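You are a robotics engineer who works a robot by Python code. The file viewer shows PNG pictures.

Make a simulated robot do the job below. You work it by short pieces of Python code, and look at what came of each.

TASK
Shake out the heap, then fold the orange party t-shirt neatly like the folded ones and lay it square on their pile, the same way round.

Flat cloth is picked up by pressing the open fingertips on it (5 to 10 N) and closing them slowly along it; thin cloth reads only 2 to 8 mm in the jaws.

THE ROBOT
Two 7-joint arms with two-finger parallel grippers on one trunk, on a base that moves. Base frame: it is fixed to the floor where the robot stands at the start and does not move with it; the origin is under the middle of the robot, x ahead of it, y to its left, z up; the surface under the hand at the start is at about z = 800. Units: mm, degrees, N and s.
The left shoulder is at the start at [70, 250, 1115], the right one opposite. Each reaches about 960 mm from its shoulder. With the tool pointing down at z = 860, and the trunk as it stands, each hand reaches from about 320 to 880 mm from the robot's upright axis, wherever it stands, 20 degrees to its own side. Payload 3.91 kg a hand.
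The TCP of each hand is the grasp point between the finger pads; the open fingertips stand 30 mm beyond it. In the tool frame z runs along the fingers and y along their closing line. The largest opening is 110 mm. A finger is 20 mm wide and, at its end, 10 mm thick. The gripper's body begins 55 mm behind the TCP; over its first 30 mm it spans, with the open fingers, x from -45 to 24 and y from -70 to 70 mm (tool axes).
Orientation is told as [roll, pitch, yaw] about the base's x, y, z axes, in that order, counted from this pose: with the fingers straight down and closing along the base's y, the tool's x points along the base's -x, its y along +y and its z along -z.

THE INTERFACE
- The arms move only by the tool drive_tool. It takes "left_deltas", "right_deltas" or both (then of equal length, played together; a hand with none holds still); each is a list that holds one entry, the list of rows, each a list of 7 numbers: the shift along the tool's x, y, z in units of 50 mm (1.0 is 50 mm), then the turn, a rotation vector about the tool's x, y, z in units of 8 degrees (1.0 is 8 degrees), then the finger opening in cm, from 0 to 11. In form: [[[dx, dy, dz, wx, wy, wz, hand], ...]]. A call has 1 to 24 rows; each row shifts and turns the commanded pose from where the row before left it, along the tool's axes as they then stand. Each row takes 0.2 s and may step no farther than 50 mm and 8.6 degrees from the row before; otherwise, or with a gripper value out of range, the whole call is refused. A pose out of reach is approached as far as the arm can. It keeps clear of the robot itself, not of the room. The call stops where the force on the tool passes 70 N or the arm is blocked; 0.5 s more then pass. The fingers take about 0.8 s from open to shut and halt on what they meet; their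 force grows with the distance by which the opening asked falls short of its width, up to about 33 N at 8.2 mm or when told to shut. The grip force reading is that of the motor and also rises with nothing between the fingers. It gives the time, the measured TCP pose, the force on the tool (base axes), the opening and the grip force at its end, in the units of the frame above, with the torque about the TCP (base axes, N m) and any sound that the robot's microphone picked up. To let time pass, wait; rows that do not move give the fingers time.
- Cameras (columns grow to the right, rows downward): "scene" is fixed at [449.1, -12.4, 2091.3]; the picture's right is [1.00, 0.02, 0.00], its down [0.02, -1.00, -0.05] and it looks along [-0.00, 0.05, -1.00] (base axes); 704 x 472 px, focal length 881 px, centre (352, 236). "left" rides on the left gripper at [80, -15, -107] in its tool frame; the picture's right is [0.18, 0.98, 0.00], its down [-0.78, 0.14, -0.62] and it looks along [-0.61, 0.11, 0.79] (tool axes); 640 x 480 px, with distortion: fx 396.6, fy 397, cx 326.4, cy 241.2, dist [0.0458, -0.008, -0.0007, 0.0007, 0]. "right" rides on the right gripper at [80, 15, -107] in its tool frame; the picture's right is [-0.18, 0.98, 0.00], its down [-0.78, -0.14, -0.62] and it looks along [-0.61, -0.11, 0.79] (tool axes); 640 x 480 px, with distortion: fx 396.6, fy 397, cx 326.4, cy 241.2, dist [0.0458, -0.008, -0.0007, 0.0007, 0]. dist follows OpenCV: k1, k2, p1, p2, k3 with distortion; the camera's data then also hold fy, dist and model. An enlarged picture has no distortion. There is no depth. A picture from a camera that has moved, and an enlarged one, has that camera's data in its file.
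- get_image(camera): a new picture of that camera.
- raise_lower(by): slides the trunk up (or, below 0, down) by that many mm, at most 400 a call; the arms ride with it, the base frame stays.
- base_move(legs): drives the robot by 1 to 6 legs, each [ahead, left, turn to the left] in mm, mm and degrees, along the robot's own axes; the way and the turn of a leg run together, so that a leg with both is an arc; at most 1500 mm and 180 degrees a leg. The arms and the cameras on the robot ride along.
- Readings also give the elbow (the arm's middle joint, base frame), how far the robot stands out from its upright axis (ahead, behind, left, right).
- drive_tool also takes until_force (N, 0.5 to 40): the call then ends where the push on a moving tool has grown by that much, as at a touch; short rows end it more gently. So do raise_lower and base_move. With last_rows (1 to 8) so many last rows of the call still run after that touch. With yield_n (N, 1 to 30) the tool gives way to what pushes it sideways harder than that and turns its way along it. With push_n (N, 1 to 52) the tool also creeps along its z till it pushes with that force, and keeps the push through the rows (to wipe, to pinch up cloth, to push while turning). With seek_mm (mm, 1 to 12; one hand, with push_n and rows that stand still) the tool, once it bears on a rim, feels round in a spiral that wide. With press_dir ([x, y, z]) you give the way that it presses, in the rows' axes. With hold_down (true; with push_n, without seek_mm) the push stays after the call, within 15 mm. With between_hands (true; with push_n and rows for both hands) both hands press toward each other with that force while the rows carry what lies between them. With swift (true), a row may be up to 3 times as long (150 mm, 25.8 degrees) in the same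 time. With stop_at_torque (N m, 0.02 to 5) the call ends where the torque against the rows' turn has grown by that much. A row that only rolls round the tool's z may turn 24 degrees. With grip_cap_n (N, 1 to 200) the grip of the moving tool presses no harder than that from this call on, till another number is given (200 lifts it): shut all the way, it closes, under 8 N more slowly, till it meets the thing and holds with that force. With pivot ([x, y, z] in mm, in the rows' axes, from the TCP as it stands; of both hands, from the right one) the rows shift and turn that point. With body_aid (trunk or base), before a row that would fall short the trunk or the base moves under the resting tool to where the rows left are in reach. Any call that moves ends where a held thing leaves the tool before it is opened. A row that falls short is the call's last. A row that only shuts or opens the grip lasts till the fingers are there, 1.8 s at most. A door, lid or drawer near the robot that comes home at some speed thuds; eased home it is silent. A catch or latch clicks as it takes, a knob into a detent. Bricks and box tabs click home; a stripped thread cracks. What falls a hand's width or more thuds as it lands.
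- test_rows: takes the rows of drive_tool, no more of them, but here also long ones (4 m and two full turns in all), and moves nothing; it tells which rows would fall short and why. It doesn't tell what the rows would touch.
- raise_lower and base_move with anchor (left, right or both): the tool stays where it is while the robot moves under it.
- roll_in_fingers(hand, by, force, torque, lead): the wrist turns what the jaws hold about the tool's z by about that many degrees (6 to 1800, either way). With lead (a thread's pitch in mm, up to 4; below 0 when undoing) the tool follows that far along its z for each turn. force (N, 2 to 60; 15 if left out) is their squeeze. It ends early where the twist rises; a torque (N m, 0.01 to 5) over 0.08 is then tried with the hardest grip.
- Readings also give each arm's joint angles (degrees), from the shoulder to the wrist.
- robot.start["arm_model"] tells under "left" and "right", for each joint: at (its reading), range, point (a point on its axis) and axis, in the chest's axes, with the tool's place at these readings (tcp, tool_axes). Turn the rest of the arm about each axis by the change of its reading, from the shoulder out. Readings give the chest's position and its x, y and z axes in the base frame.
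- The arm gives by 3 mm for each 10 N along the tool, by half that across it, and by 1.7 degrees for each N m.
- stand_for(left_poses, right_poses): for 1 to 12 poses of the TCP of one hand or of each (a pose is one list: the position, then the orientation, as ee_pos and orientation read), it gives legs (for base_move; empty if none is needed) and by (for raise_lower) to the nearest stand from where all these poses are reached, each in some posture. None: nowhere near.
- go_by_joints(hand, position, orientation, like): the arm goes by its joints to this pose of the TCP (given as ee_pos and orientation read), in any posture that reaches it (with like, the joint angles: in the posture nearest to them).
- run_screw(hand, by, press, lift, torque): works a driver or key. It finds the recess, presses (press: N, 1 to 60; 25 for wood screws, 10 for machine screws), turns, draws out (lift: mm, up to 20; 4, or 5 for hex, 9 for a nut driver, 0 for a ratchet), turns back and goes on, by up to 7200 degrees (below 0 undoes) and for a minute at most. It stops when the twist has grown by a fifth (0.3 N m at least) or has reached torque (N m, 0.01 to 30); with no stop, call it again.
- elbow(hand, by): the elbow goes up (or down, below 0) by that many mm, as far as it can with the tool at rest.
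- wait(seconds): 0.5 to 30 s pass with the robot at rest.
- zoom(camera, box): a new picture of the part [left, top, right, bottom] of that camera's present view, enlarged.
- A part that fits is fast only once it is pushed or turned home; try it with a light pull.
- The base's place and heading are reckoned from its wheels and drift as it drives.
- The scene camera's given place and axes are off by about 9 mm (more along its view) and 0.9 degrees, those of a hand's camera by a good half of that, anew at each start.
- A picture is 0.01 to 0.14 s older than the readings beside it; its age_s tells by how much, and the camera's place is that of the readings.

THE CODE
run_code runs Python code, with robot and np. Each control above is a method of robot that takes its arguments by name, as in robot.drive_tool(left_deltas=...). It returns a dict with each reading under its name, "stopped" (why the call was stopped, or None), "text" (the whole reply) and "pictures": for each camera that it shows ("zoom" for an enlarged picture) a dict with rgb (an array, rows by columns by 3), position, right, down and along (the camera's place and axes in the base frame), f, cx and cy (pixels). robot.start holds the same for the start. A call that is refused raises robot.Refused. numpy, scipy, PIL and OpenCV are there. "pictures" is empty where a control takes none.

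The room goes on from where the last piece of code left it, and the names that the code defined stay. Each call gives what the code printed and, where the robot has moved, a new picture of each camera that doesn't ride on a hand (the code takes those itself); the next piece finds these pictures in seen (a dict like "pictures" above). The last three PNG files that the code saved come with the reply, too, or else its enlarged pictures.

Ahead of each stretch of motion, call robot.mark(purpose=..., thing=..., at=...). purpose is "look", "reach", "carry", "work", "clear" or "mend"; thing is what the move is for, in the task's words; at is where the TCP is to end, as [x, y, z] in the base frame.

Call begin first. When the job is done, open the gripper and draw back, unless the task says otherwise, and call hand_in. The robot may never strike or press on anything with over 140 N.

Request:
begin()

```text
The code runs in /workdir/runs/start0.
t: 0.0
left_ee_pos: [614.0, 303.8, 1103.8]
left_orientation: [-0.2, -0.3, 0.2]
left_wrist_force: [0.0, 0.0, 0.0]
left_ft_torque: [0.0, 0.0, 0.0]
left_width: 110.0
left_grip_force: 0.0
left_joint angles: [117.6, 48.0, -102.9, 90.8, -72.0, 97.1, -137.9]
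left_elbow: [322.0, 534.0, 1240.9]
right_ee_pos: [661.7, -167.6, 1060.0]
right_orientation: [0.1, 0.0, -0.4]
right_wrist_force: [0.0, 0.0, 0.0]
right_ft_torque: [0.0, 0.0, 0.0]
right_width: 110.0
right_grip_force: 0.1
right_joint angles: [104.5, 31.4, -91.9, 82.0, -78.6, 97.0, -128.6]
right_elbow: [411.0, -441.1, 1202.1]
trunk travel left (down, up): [-550.0, 390.0]
robot x, y, heading: [1.2, -0.4, -0.0]
stands out: [720.0, 290.0, 610.0, 510.0]
chest position: [5.0, 0.6, 1114.4]
chest axes: [[1.0, 0.0, -0.0044], [0.0, 1.0, -0.0005], [0.0044, 0.0005, 1.0]]
at 0 s; pictures: scene
```

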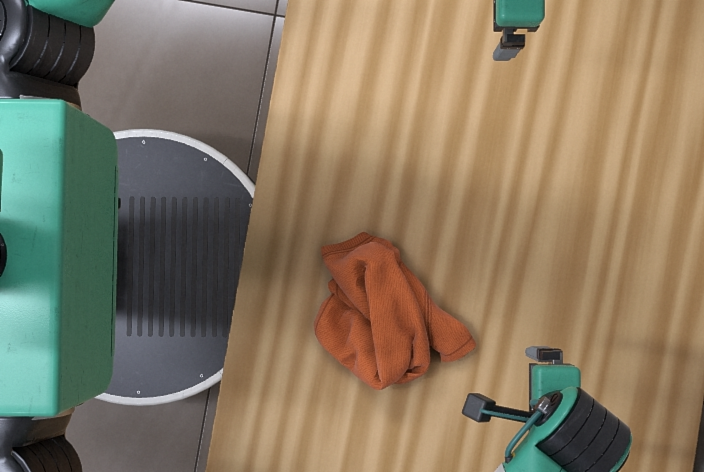

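```python
from PIL import Image
import json
print(robot.start.keys())
for k,v in robot.start.items():
    if k not in ('pictures',): print(k, v if k!='text' else '')
for c,p in robot.start['pictures'].items():
    print(c,{k:v for k,v in p.items() if k!='rgb'})
for c in ['left','right']:
    r=robot.get_image(camera=c)
    p=r['pictures'][c]
    print(c,{k:v for k,v in p.items() if k!='rgb'})
    Image.fromarray(p['rgb']).save(c+'.png')
r=robot.zoom(camera='scene',box=[290,210,500,410])
Image.fromarray(r['pictures']['zoom']['rgb']).save('z.png')
```

```text
dict_keys(['stopped', 'text', 't', 'left_ee_pos', 'left_orientation', 'left_wrist_force', 'left_ft_torque', 'left_width', 'left_grip_force', 'left_joint angles', 'left_elbow', 'right_ee_pos', 'right_orientation', 'right_wrist_force', 'right_ft_torque', 'right_width', 'right_grip_force', 'right_joint angles', 'right_elbow', 'trunk travel left (down, up)', 'robot x, y, heading', 'stands out', 'chest position', 'chest axes', 'pictures', 'arm_model'])
stopped None
text 
t 0.0
left_ee_pos [614.0, 303.8, 1103.8]
left_orientation [-0.2, -0.3, 0.2]
left_wrist_force [0.0, 0.0, 0.0]
left_ft_torque [0.0, 0.0, 0.0]
left_width 110.0
left_grip_force 0.0
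left_joint angles [117.6, 48.0, -102.9, 90.8, -72.0, 97.1, -137.9]
left_elbow [322.0, 534.0, 1240.9]
right_ee_pos [661.7, -167.6, 1060.0]
right_orientation [0.1, 0.0, -0.4]
right_wrist_force [0.0, 0.0, 0.0]
right_ft_torque [0.0, 0.0, 0.0]
right_width 110.0
right_grip_force 0.1
right_joint angles [104.5, 31.4, -91.9, 82.0, -78.6, 97.0, -128.6]
right_elbow [411.0, -441.1, 1202.1]
trunk travel left (down, up) [-550.0, 390.0]
robot x, y, heading [1.2, -0.4, -0.0]
stands out [720.0, 290.0, 610.0, 510.0]
chest position [5.0, 0.6, 1114.4]
chest axes [[1.0, 0.0, -0.0044], [0.0, 1.0, -0.0005], [0.0044, 0.0005, 1.0]]
arm_model {'left': {'at': [117.56, 47.98, -102.88, 90.78, -71.97, 97.1, -137.86], 'range': [[-66.0, 170.0], [-23.0, 147.0], [-147.0, 147.0], [2.0, 144.0], [-164.0, 164.0], [-115.0, 115.0], [-172.0, 172.0]], 'point': [[65.1, 173.8, 0.7], [65.1, 249.4, 0.7], [136.2, 338.6, 38.3], [316.9, 533.5, 128.6], [416.1, 469.7, 151.0], [601.4, 303.1, 185.2], [602.2, 302.9, 130.2]], 'axis': [[0.0, -1.0, -0.0005], [-0.4665, -0.0004, 0.8845], [-0.592, -0.7428, -0.3126], [0.3082, 0.1497, -0.9395], [-0.7366, 0.6625, -0.1361], [0.6679, 0.7442, 0.0082], [-0.0148, 0.0022, 0.9999]], 'slides': [False, False, False, False, False, False, False], 'tcp': [604.2, 302.6, -4.8], 'tool_axes': [[-0.9999, -0.004, -0.0148], [-0.004, 1.0, -0.0023], [0.0148, -0.0022, -0.9999]]}, 'right': {'at': [104.5, 31.41, -91.94, 81.96, -78.6, 97.0, -128.57], 'range': [[-66.0, 170.0], [-23.0, 147.0], [-147.0, 147.0], [2.0, 144.0], [-164.0, 164.0], [-115.0, 115.0], [-172.0, 172.0]], 'point': [[65.1, -175.0, 0.5], [65.1, -250.6, 0.5], [164.2, -313.1, 26.5], [405.5, -442.0, 89.3], [494.2, -363.4, 108.7], [650.8, -169.2, 141.3], [651.3, -169.0, 86.3]], 'axis': [[0.0, -1.0, -0.0005], [0.2546, 0.0005, -0.967], [0.8253, -0.5213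, 0.2171], [-0.2374, 0.0284, 0.971], [0.6227, 0.7716, 0.1297], [-0.7778, 0.6285, -0.005], [0.009, 0.0031, -1.0]], 'slides': [False, False, False, False, False, False, False], 'tcp': [652.6, -168.6, -48.6], 'tool_axes': [[-0.9999, 0.0066, -0.0089], [0.0066, 1.0, 0.0031], [0.009, 0.0031, -1.0]]}}
scene {'position': array([ 449.1,  -12.4, 2091.3]), 'right': array([0.9998, 0.021 , 0.    ]), 'down': array([ 0.021 , -0.9987, -0.0468]), 'along': array([-0.001 ,  0.0467, -0.9989]), 'f': 880.8, 'cx': 352.0, 'cy': 236.0, 'age_s': 0.062}
right {'position': array([ 581. , -152.3, 1167.7]), 'right': array([0.1847, 0.9828, 0.0023]), 'down': array([ 0.7743, -0.1469,  0.6155]), 'along': array([ 0.6052, -0.1119, -0.7881]), 'f': 396.6, 'cx': 326.4, 'cy': 241.2, 'fy': 397.0, 'dist': array([ 0.0458, -0.008 , -0.0007,  0.0007,  0.    ]), 'model': 'radial', 'age_s': 0.018}
left {'position': array([ 532.7,  289. , 1210.9]), 'right': array([-0.1821,  0.9833, -0.0041]), 'down': array([0.7713, 0.1454, 0.6196]), 'along': array([ 0.6099,  0.1097, -0.7849]), 'f': 396.6, 'cx': 326.4, 'cy': 241.2, 'fy': 397.0, 'dist': array([ 0.0458, -0.008 , -0.0007,  0.0007,  0.    ]), 'model': 'radial', 'age_s': 0.031}
left {'position': array([ 532.7,  289. , 1210.9]), 'right': array([-0.1821,  0.9833, -0.0041]), 'down': array([0.7713, 0.1454, 0.6196]), 'along': array([ 0.6099,  0.1097, -0.7849]), 'f': 396.6, 'cx': 326.4, 'cy': 241.2, 'fy': 397.0, 'dist': array([ 0.0458, -0.008 , -0.0007,  0.0007,  0.    ]), 'model': 'radial', 'age_s': 0.031}
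right {'position': array([ 581. , -152.3, 1167.7]), 'right': array([0.1847, 0.9828, 0.0023]), 'down': array([ 0.7743, -0.1469,  0.6155]), 'along': array([ 0.6052, -0.1119, -0.7881]), 'f': 396.6, 'cx': 326.4, 'cy': 241.2, 'fy': 397.0, 'dist': array([ 0.0458, -0.008 , -0.0007,  0.0007,  0.    ]), 'model': 'radial', 'age_s': 0.018}
at 0 s; pictures: left.png, right.png, z.png
```

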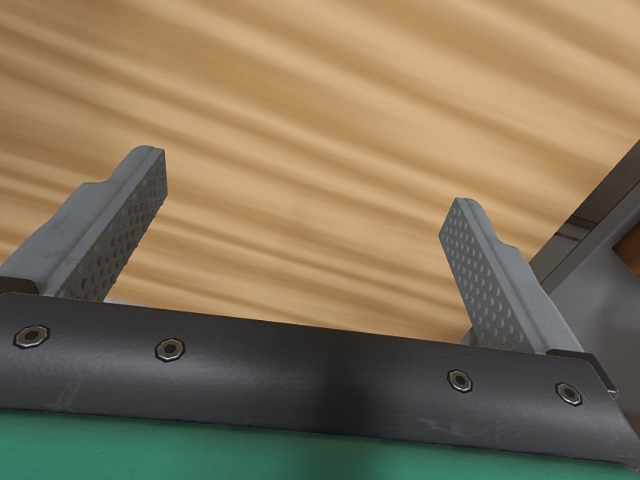

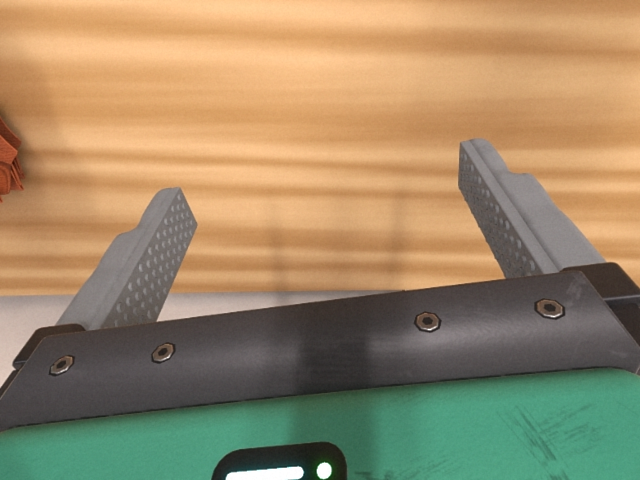

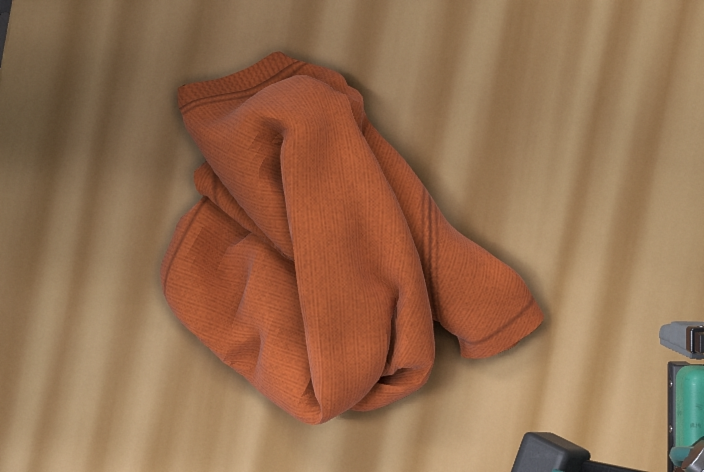

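```python
import cv2
from scipy.spatial.transform import Rotation as Rot
def ray(p,u,v):
    if 'dist' in p and p.get('dist') is not None:
        K=np.array([[p['f'],0,p['cx']],[0,p.get('fy',p['f']),p['cy']],[0,0,1]])
        xy=cv2.undistortPoints(np.array([[[u,v]]],float),K,np.array(p['dist'],float))[0,0]
    else:
        xy=((u-p['cx'])/p['f'],(v-p['cy'])/p.get('fy',p['f']))
    return p['along']+xy[0]*p['right']+xy[1]*p['down']
def px2w(p,u,v,z=800):
    d=ray(p,u,v); t=(z-p['position'][2])/d[2]; return p['position']+t*d
def w2px(p,P):
    P=np.asarray(P,float); d=P-p['position']
    x=d@p['right']; y=d@p['down']; z=d@p['along']
    x=x/z;y=y/z
    if 'dist' in p and p.get('dist') is not None:
        k1,k2,p1,p2,k3=p['dist']; r2=x*x+y*y; k=1+k1*r2+k2*r2*r2+k3*r2**3
        x,y=x*k+2*p1*x*y+p2*(r2+2*x*x), y*k+p1*(r2+2*y*y)+2*p2*x*y
    return np.stack([p['cx']+p['f']*x,p['cy']+p.get('fy',p['f'])*y],-1)
S=robot.start['pictures']['scene']
for uv in [(286,0),(207,471),(703,400),(696,471),(0,0),(703,0),(703,471)]: print(uv,px2w(S,*uv).round())
R=robot.get_image(camera='right')['pictures']['right']
L=robot.get_image(camera='left')['pictures']['left']
for uv in [(0,115),(20,143),(22,188),(0,200),(0,296),(440,289)]: print('R',uv,px2w(R,*uv).round())
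for uv in [(639,140),(530,262),(460,342),(0,0),(0,260),(639,0)]: print('L',uv,px2w(L,*uv).round())
r=robot.zoom(camera='right',box=[0,90,140,230]); Image.fromarray(r['pictures']['zoom']['rgb']).save('z1.png')
r=robot.zoom(camera='scene',box=[305,222,425,320]); Image.fromarray(r['pictures']['zoom']['rgb']).save('z2.png')
r=robot.zoom(camera='scene',box=[305,290,485,400]); Image.fromarray(r['pictures']['zoom']['rgb']).save('z3.png')
```

```text
(286, 0) [342. 397. 800.]
(207, 471) [ 245. -297.  800.]
(703, 400) [ 963. -180.  800.]
(696, 471) [ 954. -283.  800.]
(0, 0) [-83. 388. 800.]
(703, 0) [962. 410. 800.]
(703, 471) [ 964. -282.  800.]
R (0, 115) [ 663. -473.  800.]
R (20, 143) [ 690. -473.  800.]
R (22, 188) [ 735. -503.  800.]
R (0, 200) [ 745. -535.  800.]
R (0, 296) [ 873. -631.  800.]
R (440, 289) [968. -75. 800.]
L (639, 140) [655. 650. 800.]
L (530, 262) [836. 624. 800.]
L (460, 342) [1018.  599.  800.]
L (0, 0) [642.  17. 800.]
L (0, 260) [965. -79. 800.]
L (639, 0) [540. 564. 800.]
at 0 s; pictures: z1.png, z2.png, z3.png
```

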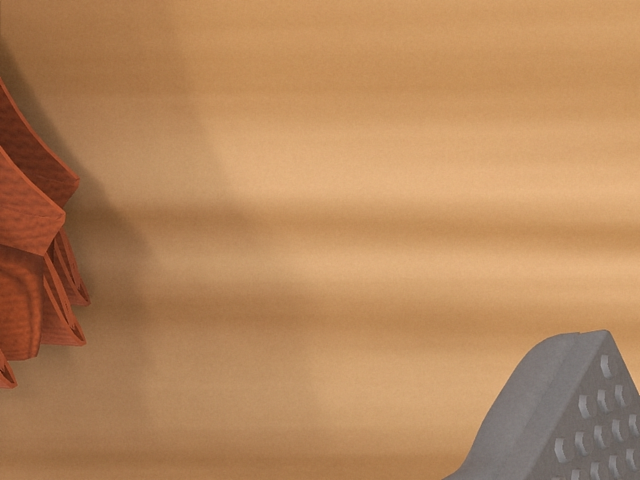

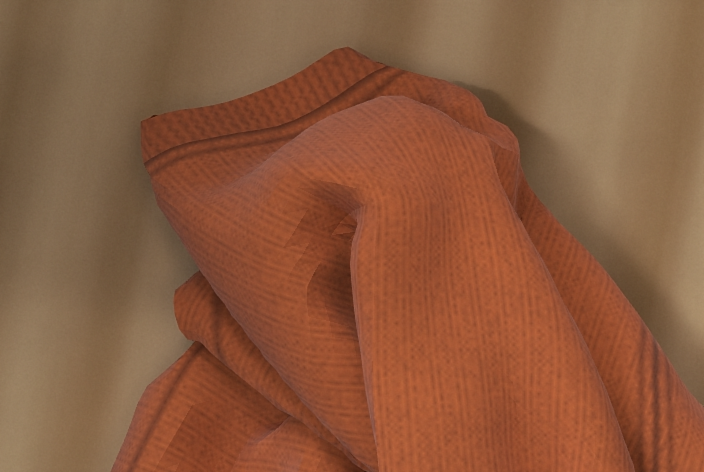

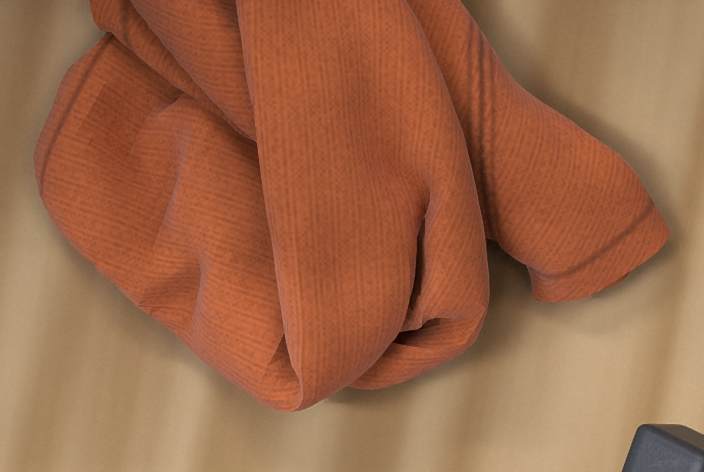

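```python
R0=np.diag([-1.,1,-1])
def rpy2R(o): return Rot.from_euler('xyz',o,degrees=True).as_matrix()@R0
def R2rpy(R): return Rot.from_matrix(R@R0).as_euler('xyz',degrees=True)
last=robot.start
def pose(h): return np.array(last[h+'_ee_pos'],float), rpy2R(last[h+'_orientation'])
grip={'left':11.0,'right':11.0}
def rows_from(p,R,traj):
    rows=[]
    for (q,Q,g) in traj:
        d=R.T@(np.asarray(q,float)-p)/50
        w=Rot.from_matrix(R.T@Q).as_rotvec(degrees=True)/8
        rows.append([float(x) for x in d]+[float(x) for x in w]+[float(g)])
        p,R=np.asarray(q,float),Q
    return rows
def slerp(R,Q,s): return R@Rot.from_rotvec(s*Rot.from_matrix(R.T@Q).as_rotvec()).as_matrix()
def ang(R,Q): return np.degrees(np.linalg.norm(Rot.from_matrix(R.T@Q).as_rotvec()))
def ease(n):
    # trapezoid-like profile
    if n<=2: return np.arange(1,n+1)/n
    w=np.ones(n); w[0]=w[-1]=0.5
    return np.cumsum(w)/w.sum()
def seg(p,R,q,Q,g0,g1=None,n=None,vmax=45,wmax=8):
    p=np.asarray(p,float);q=np.asarray(q,float)
    if g1 is None: g1=g0
    if n is None: n=nrows(p,R,q,Q,vmax,wmax)
    return [(p+(q-p)*s,slerp(R,Q,s),g0+(g1-g0)*s) for s in ease(n)]
def nrows(p,R,q,Q,vmax=45,wmax=8):
    k=max(np.linalg.norm(np.asarray(q,float)-p)/vmax,ang(R,Q)/wmax)
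    n=int(np.ceil(k))
    return max(1,n) if n<=2 else n+1
def show(r,hs=('left','right')):
    print('t',r.get('t'),'stopped',r.get('stopped'))
    for h in hs:
        print(' ',h,r[h+'_ee_pos'],r[h+'_orientation'],'F',r[h+'_wrist_force'],'w',r[h+'_width'],'gf',r[h+'_grip_force'],'j',r[h+'_joint angles'],'el',r[h+'_elbow'])
def play(left=None,right=None,test=False,quiet=False,**kw):
    global last
    T={h:t for h,t in (('left',left),('right',right)) if t is not None}
    n=max(len(t) for t in T.values())
    rows={}
    for h,t in T.items():
        t=list(t)+[t[-1]]*(n-len(t))
        rows[h]=rows_from(*pose(h),t)
    if test:
        r=robot.test_rows(**{h+'_deltas':[v[:24]] for h,v in rows.items()}); print(r['text']); return r
    for i in range(0,n,24):
        r=robot.drive_tool(**{h+'_deltas':[v[i:i+24]] for h,v in rows.items()},**kw)
        last=r
        for h in rows: grip[h]=rows[h][min(i+24,n)-1][6]
        if r['stopped']: break
    if not quiet: show(r,T.keys())
    return r
def snap(c,name=None):
    p=robot.get_image(camera=c)['pictures'][c]
    if name: Image.fromarray(p['rgb']).save(name)
    return p
def zoom(c,box,name=None):
    p=robot.zoom(camera=c,box=[int(b) for b in box])['pictures']['zoom']
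    if name: Image.fromarray(p['rgb']).save(name)
    return p
q=[560,-500,1120]; Q=rpy2R([0,17,-8])
t=seg(*pose('right'),q,Q,11)
play(right=t,test=True)
robot.mark(purpose='look',thing='pile of folded t-shirts',at=q)
r=play(right=t)
print(r['text'])
P1=snap('right','p1.png')
```

```text
every row is in reach
t 2.9 stopped None
  right [559.3, -500.5, 1120.5] [0.2, 16.9, -7.9] F [-0.2, -0.2, -0.3] w 110.0 gf 0.0 j [125.5, 59.4, -114.7, 77.2, -67.2, 115.3, -154.5] el [252.9, -584.9, 1235.0]
t: 2.9
left_ee_pos: [614.4, 302.2, 1104.1]
left_orientation: [-0.2, -0.3, 0.2]
left_wrist_force: [0.0, -0.1, 0.1]
left_ft_torque: [0.02, 0.0, 0.01]
left_width: 110.0
left_grip_force: 0.1
left_joint angles: [117.5, 47.8, -102.9, 90.5, -71.9, 97.2, -137.9]
left_elbow: [323.0, 533.1, 1241.2]
right_ee_pos: [559.3, -500.5, 1120.5]
right_orientation: [0.2, 16.9, -7.9]
right_wrist_force: [-0.2, -0.2, -0.3]
right_ft_torque: [0.03, -0.02, 0.0]
right_width: 110.0
right_grip_force: 0.0
right_joint angles: [125.5, 59.4, -114.7, 77.2, -67.2, 115.3, -154.5]
right_elbow: [252.9, -584.9, 1235.0]
right joints allow a turn about the tool's z of: [330.0, -10.0]
trunk travel left (down, up): [-550.0, 390.0]
robot x, y, heading: [1.2, -0.4, -0.0]
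stands out: [670.0, 290.0, 610.0, 660.0]
chest position: [4.3, -0.5, 1113.7]
chest axes: [[1.0, -0.0001, -0.0038], [0.0001, 1.0, 0.0005], [0.0038, -0.0005, 1.0]]
at 3 s; pictures: scene, p1.png
```

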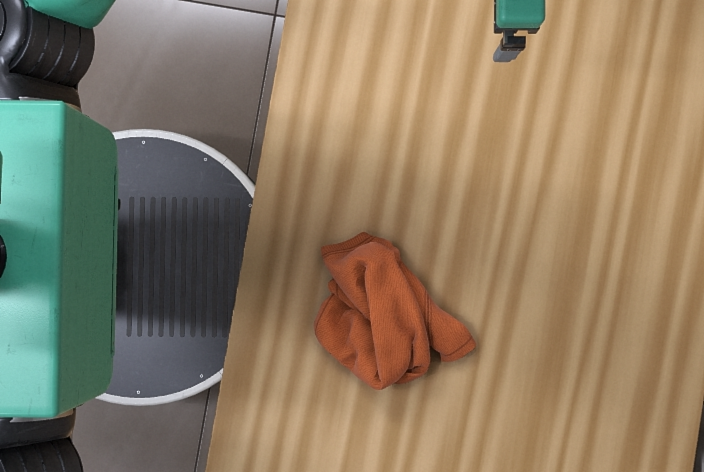

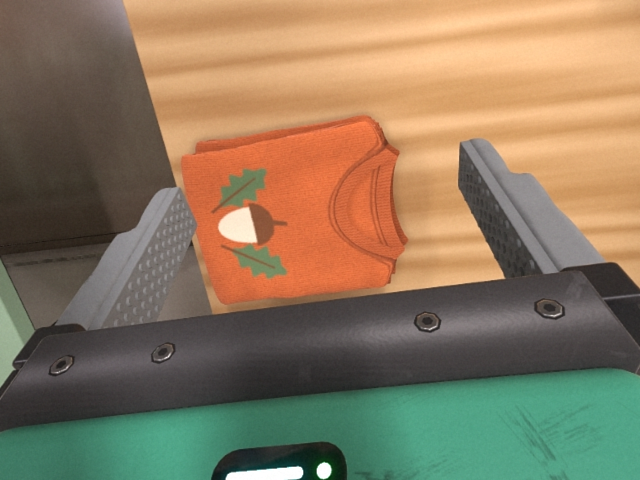

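```python
PZ=zoom('right',[165,100,425,320],'z1.png')
PZ2=zoom('right',[330,105,430,205],'z2.png')
PZ3=zoom('right',[170,115,290,205],'z3.png')
print({k:v for k,v in PZ.items() if k!='rgb'})
for z in (800,830,850):
  print(z,[ (uv,px2w(P1,*uv,z=z).round()[:2].tolist()) for uv in [(182,157),(222,304),(372,120),(389,285),(399,152),(407,243),(195,142),(368,115)]])
for uv in [(124,0),(212,312),(180,200)]: print(uv,px2w(P1,*uv).round())
```

```text
{'position': array([ 515.6, -479.5, 1246.7]), 'right': array([ 0.3051,  0.9511, -0.0491]), 'down': array([ 0.8926, -0.2675,  0.363 ]), 'along': array([ 0.332 , -0.1545, -0.9305]), 'f': 870.4, 'cx': 388.1, 'cy': 307.4, 'age_s': 0.03}
800 [((182, 157), [531.0, -679.0]), ((222, 304), [719.0, -711.0]), ((372, 120), [557.0, -464.0]), ((389, 285), [754.0, -496.0]), ((399, 152), [598.0, -445.0]), ((407, 243), [705.0, -462.0]), ((195, 142), [520.0, -658.0]), ((368, 115), [550.0, -467.0])]
830 [((182, 157), [530.0, -666.0]), ((222, 304), [706.0, -696.0]), ((372, 120), [554.0, -465.0]), ((389, 285), [738.0, -495.0]), ((399, 152), [592.0, -447.0]), ((407, 243), [692.0, -463.0]), ((195, 142), [520.0, -646.0]), ((368, 115), [548.0, -468.0])]
850 [((182, 157), [529.0, -657.0]), ((222, 304), [697.0, -685.0]), ((372, 120), [552.0, -466.0]), ((389, 285), [727.0, -495.0]), ((399, 152), [589.0, -449.0]), ((407, 243), [684.0, -464.0]), ((195, 142), [520.0, -638.0]), ((368, 115), [546.0, -468.0])]
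(124, 0) [ 377. -667.  800.]
(212, 312) [ 727. -729.  800.]
(180, 200) [ 576. -703.  800.]
at 3 s; pictures: z1.png, z2.png, z3.png
```

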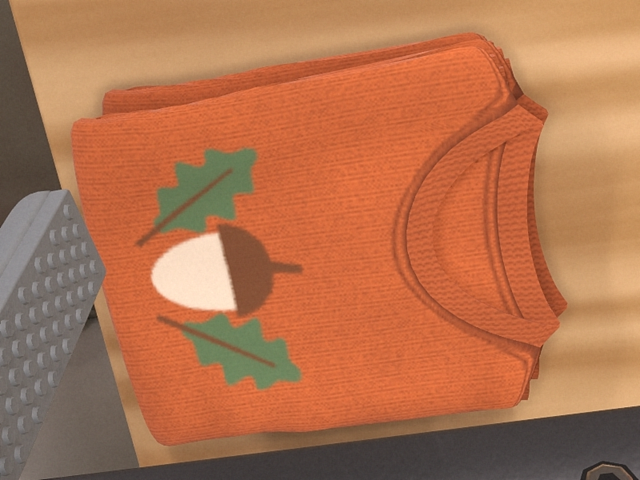

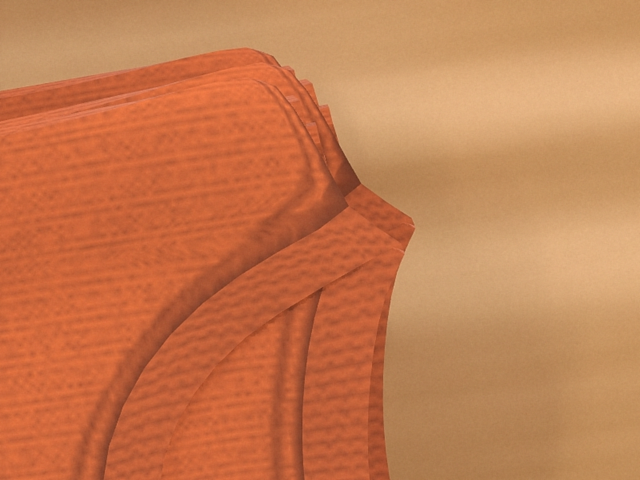

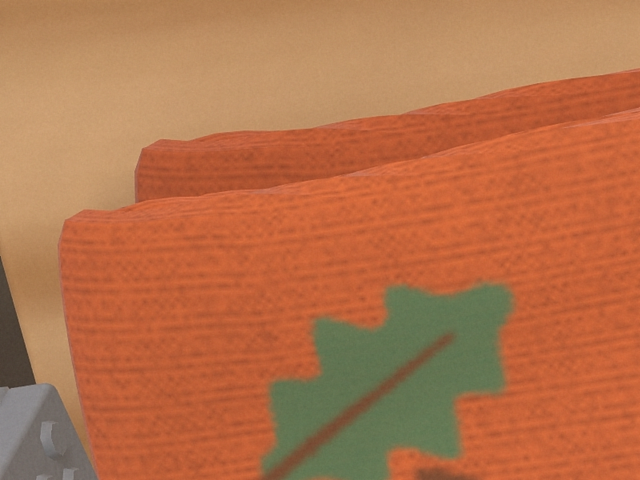

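```python
S=snap('scene')
for uv in [(428,292),(430,330),(400,262),(364,233),(320,248),(474,342),(443,362)]: print(uv,px2w(S,*uv,z=808).round())
q=[545,-35,965]; Q=rpy2R([0,0,-44])
t=seg(*pose('right'),q,Q,11,6.0)
play(right=t,test=True)
robot.mark(purpose='reach',thing='shoulder of the orange t-shirt',at=[555,-35,832])
r=play(right=t)
H1=snap('right','h1.png')
```

```text
(428, 292) [560. -32. 808.]
(430, 330) [564. -87. 808.]
(400, 262) [519.  11. 808.]
(364, 233) [465.  52. 808.]
(320, 248) [402.  29. 808.]
(474, 342) [ 628. -103.  808.]
(443, 362) [ 583. -132.  808.]
every row is in reach
t 7.0 stopped None
  right [544.3, -36.1, 963.6] [-0.2, -0.2, -44.1] F [-0.5, -0.3, 0.0] w 59.4 gf 0.0 j [115.2, 19.7, -114.9, 101.7, -69.2, 71.1, -62.6] el [419.9, -368.2, 1270.1]
at 7 s; pictures: scene, h1.png
```

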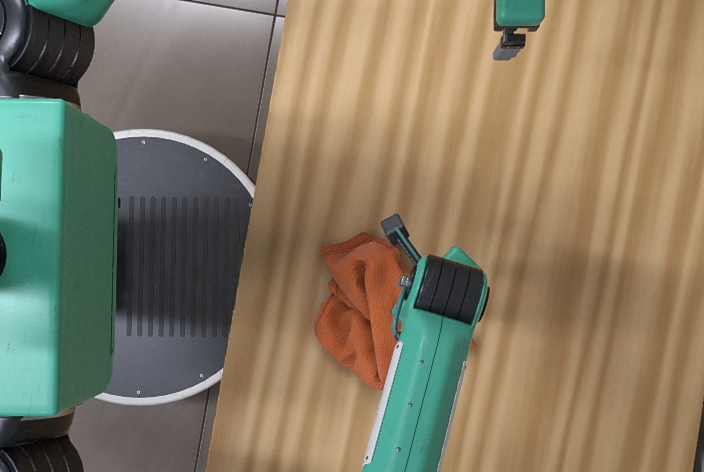

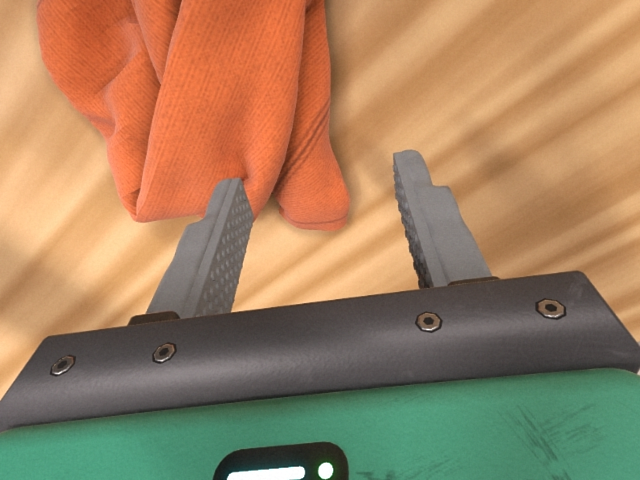

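```python
def tri(obs):
    A=np.zeros((3,3));b=np.zeros(3)
    for p,(u,v) in obs:
        d=ray(p,u,v); d=d/np.linalg.norm(d); M=np.eye(3)-np.outer(d,d); A+=M; b+=M@p['position']
    X=np.linalg.solve(A,b)
    res=[np.linalg.norm(np.cross(X-p['position'],ray(p,*uv)/np.linalg.norm(ray(p,*uv)))) for p,uv in obs]
    return X.round(1),np.round(res,1)
Z=zoom('right',[200,20,440,240],'z1.png')
for uv in [(330,115),(349,215),(283,218),(288,175),(135,220),(328,50),(300,100)]: print(uv,px2w(H1,*uv,z=808).round())
print(px2w(S,381,389,808))
print(tri([(S,(428,292)),(H1,(330,115))]),tri([(S,(381,389)),(H1,(135,220))]),tri([(S,(474,342)),(H1,(349,215))]))
```

```text
(330, 115) [555. -49. 808.]
(349, 215) [ 615. -106.  808.]
(283, 218) [ 574. -139.  808.]
(288, 175) [ 556. -104.  808.]
(135, 220) [ 479. -210.  808.]
(328, 50) [531. -17. 808.]
(300, 100) [533. -52. 808.]
[ 494.42305914 -173.07986878  808.        ]
(array([551. , -33.5, 850.5]), array([5.9, 5.9])) (array([ 487.2, -166.2,  857. ]), array([5.5, 5.5])) (array([ 624.1, -106.6,  799.8]), array([6.1, 6.1]))
at 7 s; pictures: z1.png
```

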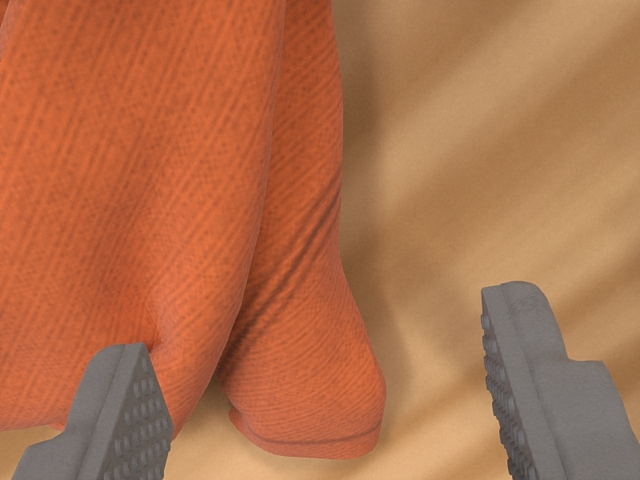

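```python
for z in (810,825,840): print(z,[px2w(Z,*uv,z=z).round()[:2].tolist() for uv in [(340,180),(340,230),(343,270),(260,230),(250,280)]])
u=np.array([0.695,0.719,0])
e=px2w(Z,340,235,z=822)
q=e+u*3; q[2]=862
print(q)
Q=rpy2R([0,0,-44])
r=play(right=seg(*pose('right'),q,Q,6.0,5.0,n=4))
H2=snap('right','h1.png')
```

```text
810 [[550.0, -42.0], [559.0, -55.0], [567.0, -65.0], [539.0, -69.0], [545.0, -85.0]]
825 [[547.0, -38.0], [555.0, -50.0], [563.0, -60.0], [536.0, -64.0], [542.0, -79.0]]
840 [[544.0, -34.0], [552.0, -45.0], [559.0, -54.0], [534.0, -58.0], [540.0, -72.0]]
[559.0177363  -50.11959754 862.        ]
t 8.5 stopped None
  right [559.1, -49.5, 862.3] [0.0, 0.4, -44.1] F [-0.1, -0.2, 0.4] w 49.1 gf 0.1 j [106.8, 19.0, -120.8, 99.6, -76.8, 63.1, -62.9] el [439.9, -364.1, 1217.1]
at 9 s; pictures: scene, h1.png
```

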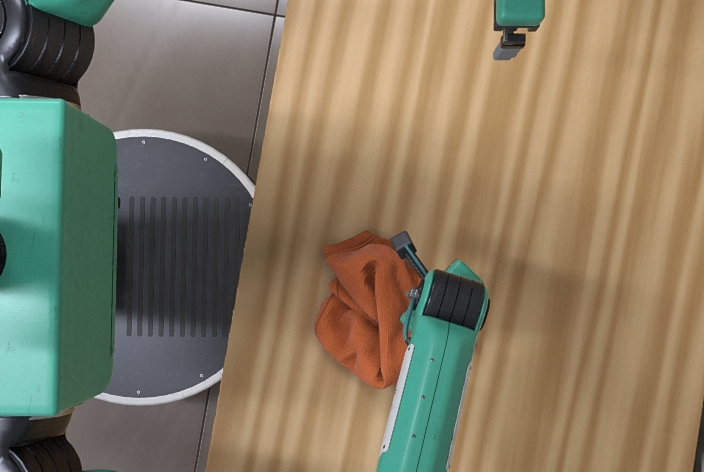

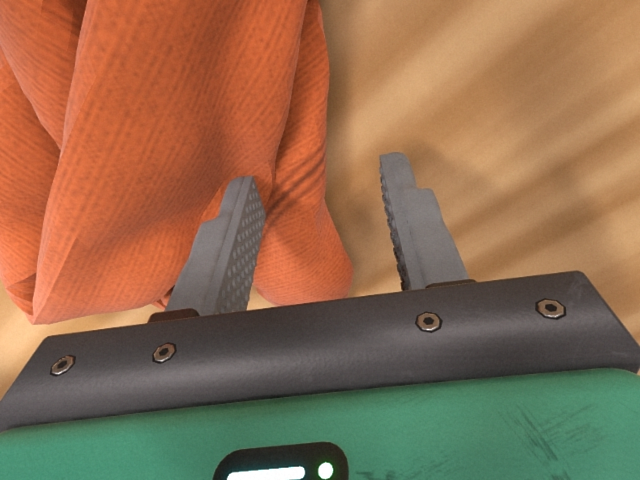

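```python
p,Rr=pose('right')
v=np.array([0.719,-0.695,0])
q1=p+u*5+v*4+np.array([0,0,-12]); q2=q1+np.array([0,0,-30])
t=[(q1,Q,5.0)]+seg(q1,Q,q2,Q,5.0,n=8)
r=play(right=t,until_force=5)
print(r['text'][:300])
H2=snap('right','h1.png')
```

```text
t 10.6 stopped stopped in row 5 (right hand): the force on the tool changed by as much as was asked; the commanded pose now lies on the row's line, as far along as the tool got
  right [564.8, -48.6, 844.2] [0.0, 0.1, -43.6] F [-0.3, -0.1, 3.4] w 49.1 gf 0.2 j [104.9, 18.3, -121.3, 98.0, -78.3, 62.2, -63.5] el [445.0, -359.0, 1203.9]
t: 10.6
left_ee_pos: [614.1, 304.4, 1103.5]
left_orientation: [-0.2, -0.3, 0.2]
left_wrist_force: [-0.3, -0.3, 0.0]
left_ft_torque: [0.04, -0.04, 0.01]
left_width: 110.0
left_grip_force: 0.1
left_joint angles: [117.4, 47.9, -102.9, 90.7, -72.0, 97.1, -137.9]
left_elbow: [323.1, 534.0, 1242.1]
right_
at 11 s; pictures: scene, h1.png
```

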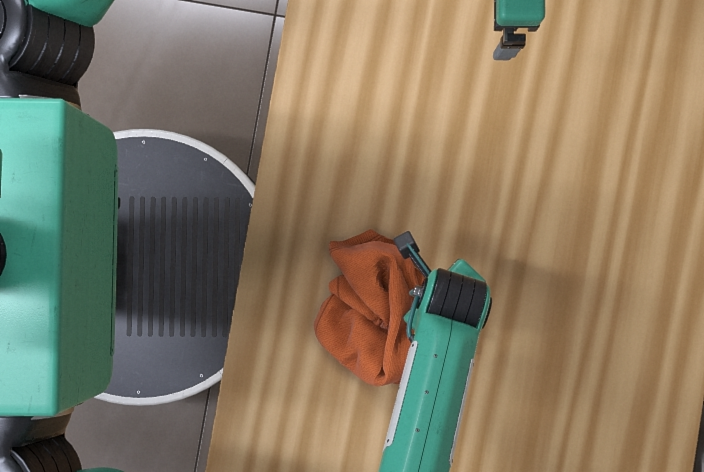

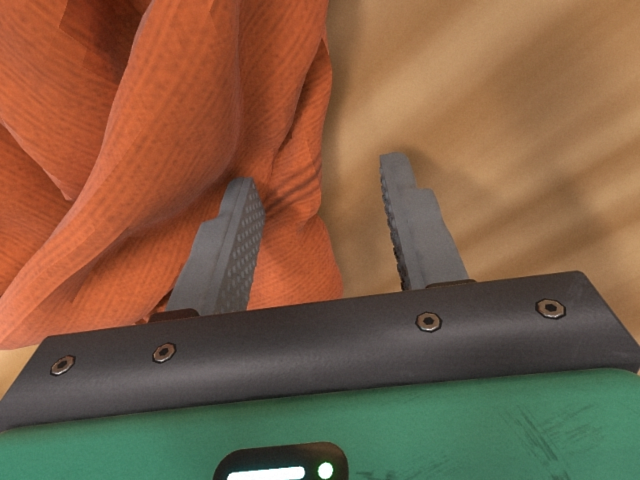

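```python
Z=zoom('right',[190,110,420,282],'z1.png')
Z=zoom('scene',[300,215,440,400],'z2.png')
```

```text
at 11 s; pictures: z1.png, z2.png
```

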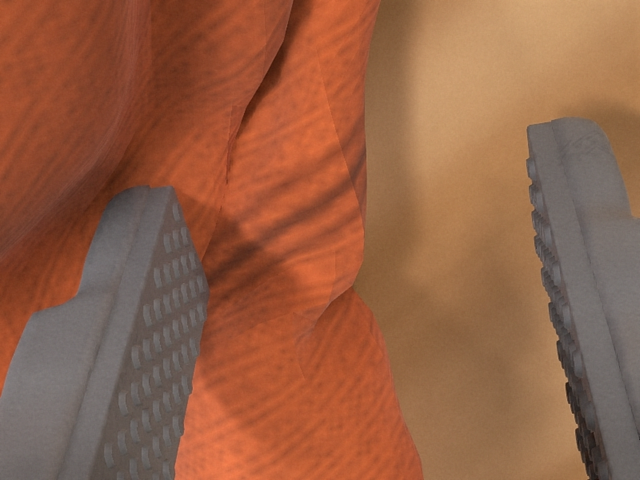

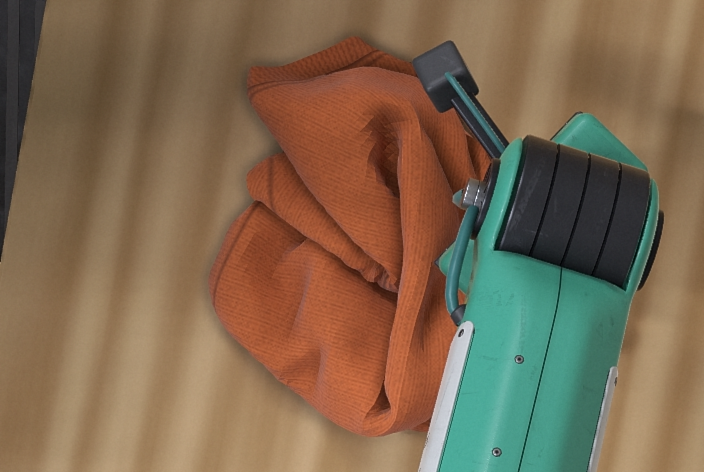

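```python
p,Rr=pose('right')
t=[(p,Rr,g) for g in [5,5,4.4,3.8,3.2,2.6,2.0,1.4,0.8,0,0,0]]
r=play(right=t,push_n=6)
print(r['text'][:100])
H2=snap('right','h1.png')
```

```text
t 13.6 stopped None
  right [565.6, -49.1, 842.4] [-0.2, -0.2, -43.7] F [-0.9, -0.9, 5.4] w 2.3 gf 22.1 j [104.7, 18.1, -121.4, 97.7, -78.6, 62.4, -63.3] el [446.0, -358.0, 1202.9]
t: 13.6
left_ee_pos: [613.9, 304.3, 1103.7]
left_orientation: [-0.2, -0.3, 0.2]
left_wrist_force: [-
at 14 s; pictures: scene, h1.png
```

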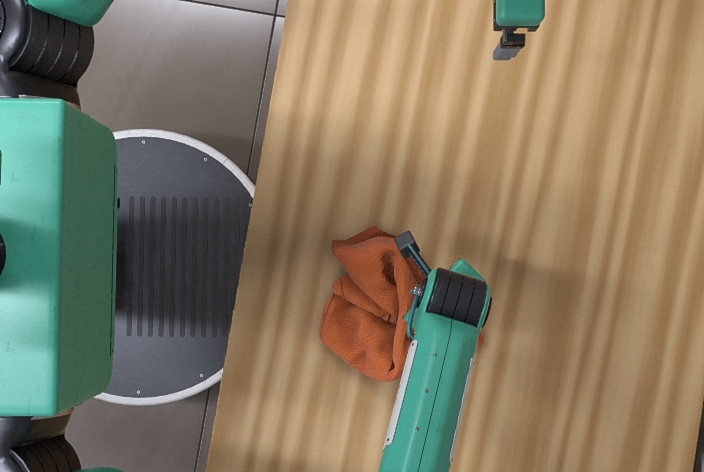

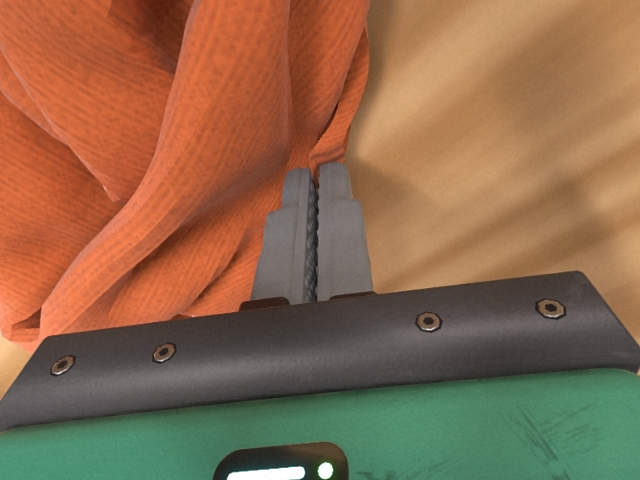

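```python
def Rzx(z,x):
    z=np.array(z,float); z/=np.linalg.norm(z); x=np.array(x,float); x-=z*(x@z); x/=np.linalg.norm(x)
    return np.stack([x,np.cross(z,x),z],1)
def spline(p,R,way,n,g):
    # way: list of (pos,Rot); smooth path through them, n rows
    from scipy.interpolate import PchipInterpolator
    from scipy.spatial.transform import Slerp
    P=np.array([p]+[np.asarray(w[0],float) for w in way]); Rs=[R]+[w[1] for w in way]
    d=[max(np.linalg.norm(P[i+1]-P[i])/45,ang(Rs[i],Rs[i+1])/8,1e-3) for i in range(len(way))]
    s=np.concatenate([[0],np.cumsum(d)]); s/=s[-1]
    f=PchipInterpolator(s,P); sl=Slerp(s,Rot.from_matrix(np.array(Rs)))
    ss=np.clip(ease(n),0,1)
    gs=np.interp(ss,s,g) if np.ndim(g) else [g]*n
    return [(f(x),sl(x).as_matrix(),gg) for x,gg in zip(ss,gs)]
def maxstep(h,t):
    rw=np.array(rows_from(*pose(h),t)); return (np.linalg.norm(rw[:,:3],axis=1).max()*50).round(1),(np.linalg.norm(rw[:,3:6],axis=1).max()*8).round(1)
p,Rr=pose('right')
QR=Rzx([0.7,0.2,-0.7],[0,1,0])
tR=spline(p,Rr,[(p+[0,0,100],Rr),([560,-70,1380],QR)],20,0)
QL=Rzx([0,-1,-0.1],[0,0,1])
tL=seg(*pose('left'),[570,290,1220],QL,11,9,n=20)
print(maxstep('right',tR),maxstep('left',tL))
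play(left=tL,right=tR,test=True)
```

```text
(np.float64(28.4), np.float64(4.0)) (np.float64(6.6), np.float64(6.1))
every row is in reach
at 14 s; pictures: scene
```

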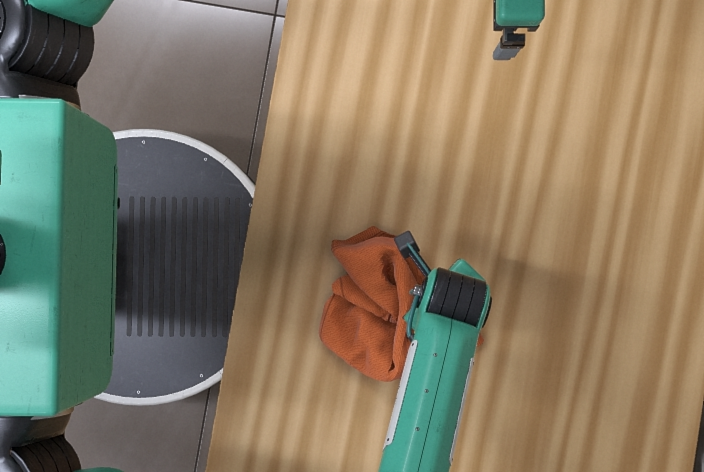

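```python
robot.mark(purpose='work',thing='orange t-shirt, lifted by one shoulder',at=[560,-70,1380])
r=play(left=tL,right=tR)
HL=snap('left','hl.png'); HR=snap('right','hr.png')
```

```text
t 19.6 stopped None
  left [569.1, 288.4, 1221.3] [0.5, 84.4, 90.5] F [0.5, 0.3, -0.5] w 89.0 gf 0.1 j [108.9, 68.1, -95.9, 93.2, -3.6, 66.4, -75.3] el [229.0, 614.0, 1168.1]
  right [558.1, -70.8, 1377.3] [45.9, 8.0, -81.6] F [-0.3, 0.3, -0.8] w 2.1 gf 21.0 j [148.6, 29.7, -104.0, 95.9, -74.0, 71.2, -27.4] el [260.1, -431.0, 1418.0]
at 21 s; pictures: scene, hl.png, hr.png
```

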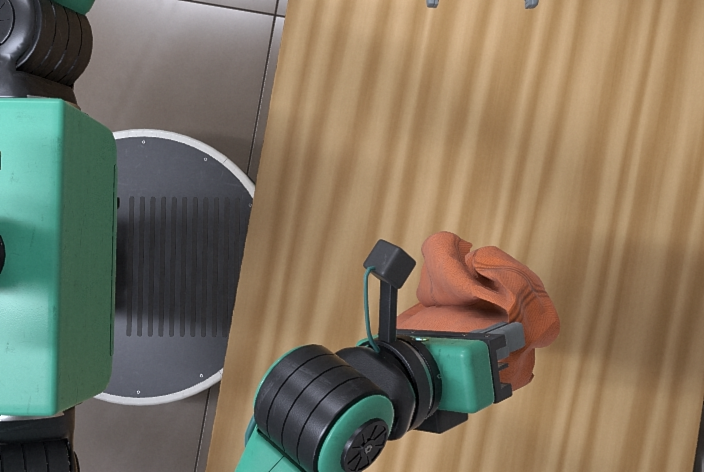

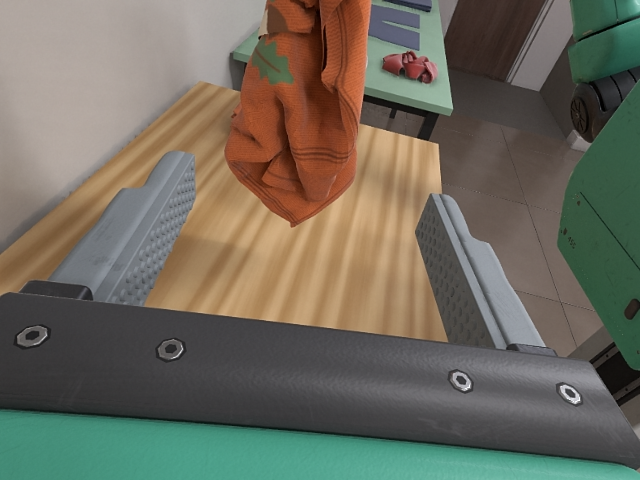

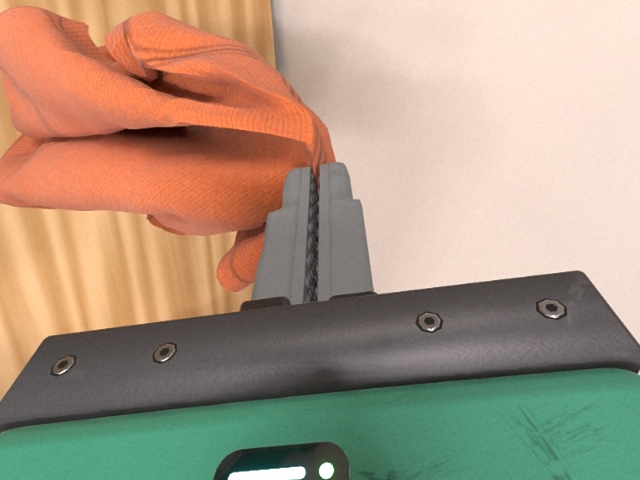

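```python
ZL=zoom('left',[150,0,470,240],'z1.png')
ZL2=zoom('left',[255,0,415,120],'z2.png')
ZS=zoom('scene',[390,215,580,400],'z3.png')
S=snap('scene')
print({k:v for k,v in HL.items() if k!='rgb'})
```

```text
{'position': array([ 583.5,  387.7, 1311.5]), 'right': array([-0.9839, -0.0173,  0.1777]), 'down': array([-0.1407,  0.6885, -0.7115]), 'along': array([-0.1101, -0.725 , -0.6799]), 'f': 396.6, 'cx': 326.4, 'cy': 241.2, 'fy': 397.0, 'dist': array([ 0.0458, -0.008 , -0.0007,  0.0007,  0.    ]), 'model': 'radial', 'age_s': 0.041}
at 23 s; pictures: z1.png, z2.png, z3.png
```

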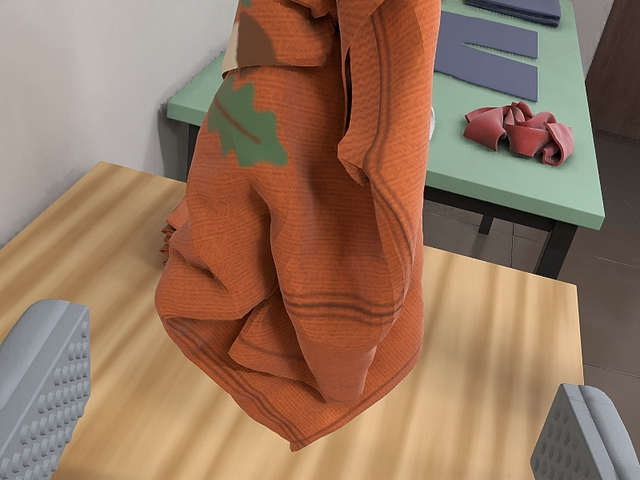

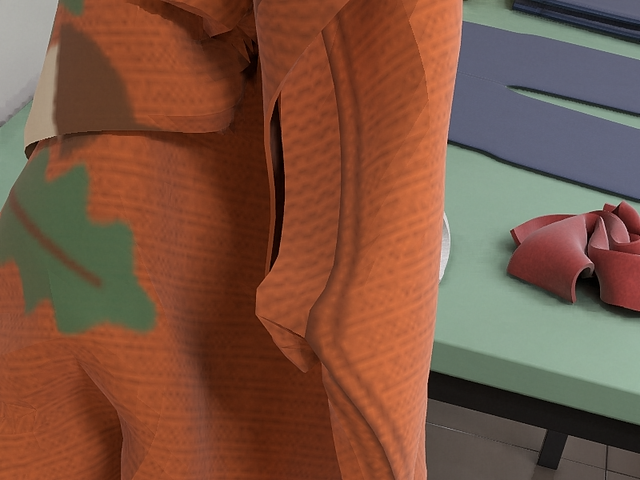

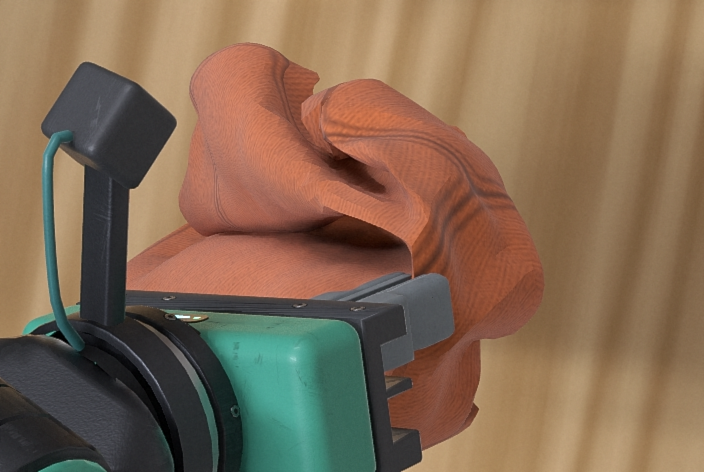

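```python
ZR=zoom('right',[0,0,200,150],'z1.png')
ZL3=zoom('left',[270,70,390,215],'z2.png')
print('neck',tri([(ZL2,(257,300)),(ZS,(318,75))]),tri([(ZL2,(257,300)),(HR,(88,25))]),tri([(ZS,(318,75)),(HR,(88,25))]))
def aty(p,u,v,y):
    d=ray(p,u,v); return (p['position']+d*(y-p['position'][1])/d[1]).round()
for y in (0,20,40): print(y,[aty(ZL,*uv,y).tolist() for uv in [(340,150),(365,180),(410,265),(400,305),(285,300),(350,425),(295,450)]])
for z in (1250,1150,1050,1000): print(z,[px2w(ZS,*uv,z=z).round()[:2].tolist() for uv in [(318,75),(280,60),(240,43),(192,85),(182,215),(235,232)]])
```

```text
neck (array([ 572.3,   24.5, 1171.5]), array([1.1, 1.1])) (array([ 570.8,   20.1, 1169.5]), array([0.2, 0.2])) (array([ 577.8,   24.3, 1143.5]), array([1.4, 1.4]))
0 [[569.0, 0.0, 1162.0], [555.0, 0.0, 1150.0], [523.0, 0.0, 1109.0], [523.0, 0.0, 1084.0], [586.0, 0.0, 1075.0], [535.0, 0.0, 994.0], [566.0, 0.0, 967.0]]
20 [[570.0, 20.0, 1170.0], [556.0, 20.0, 1158.0], [526.0, 20.0, 1120.0], [526.0, 20.0, 1096.0], [586.0, 20.0, 1088.0], [537.0, 20.0, 1011.0], [567.0, 20.0, 985.0]]
40 [[571.0, 40.0, 1177.0], [558.0, 40.0, 1167.0], [529.0, 40.0, 1130.0], [529.0, 40.0, 1108.0], [585.0, 40.0, 1100.0], [540.0, 40.0, 1027.0], [568.0, 40.0, 1002.0]]
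1250 [[563.0, 21.0], [548.0, 27.0], [533.0, 33.0], [516.0, 17.0], [513.0, -32.0], [533.0, -38.0]]
1150 [[576.0, 25.0], [560.0, 31.0], [543.0, 38.0], [524.0, 20.0], [520.0, -34.0], [543.0, -41.0]]
1050 [[590.0, 29.0], [572.0, 36.0], [553.0, 43.0], [531.0, 23.0], [528.0, -37.0], [553.0, -44.0]]
1000 [[597.0, 31.0], [578.0, 38.0], [558.0, 46.0], [535.0, 25.0], [532.0, -38.0], [557.0, -46.0]]
at 23 s; pictures: z1.png, z2.png
```

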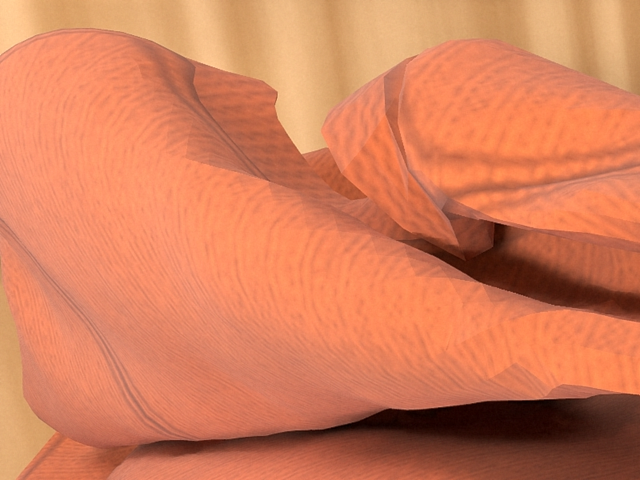

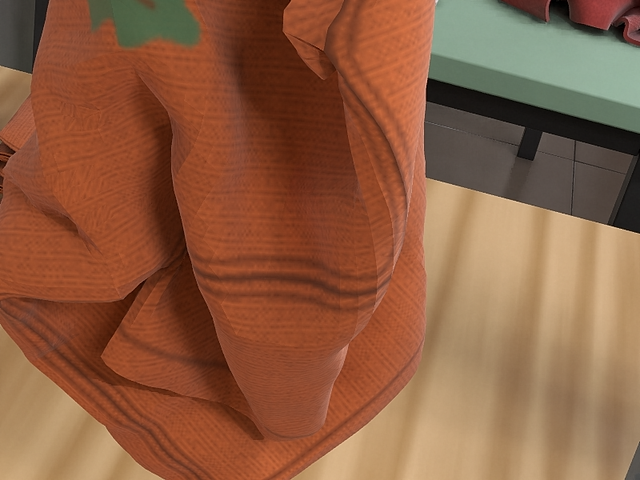

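```python
A=np.array([526,21,1100.]); a=np.array([0.36,-0.92,-0.12]); a/=np.linalg.norm(a)
QL=Rzx(a,[0,0,1])
tL=seg(*pose('left'),A-a*85,QL,9,7.5)
play(left=tL+seg(A-a*85,QL,A,QL,7.5),test=True)
robot.mark(purpose='reach',thing='second shoulder of the orange t-shirt',at=(A-a*8).tolist())
r=play(left=tL)
HL2=snap('left','hl.png'); HR2=snap('right','hr.png')
```

```text
every row is in reach
t 24.9 stopped None
  left [495.1, 99.7, 1109.4] [0.1, 83.2, 111.5] F [0.1, 0.6, -0.3] w 76.0 gf 0.0 j [107.7, 64.3, -107.0, 131.4, -16.2, 3.1, -69.2] el [253.0, 601.9, 1169.2]
at 25 s; pictures: scene, hl.png, hr.png
```

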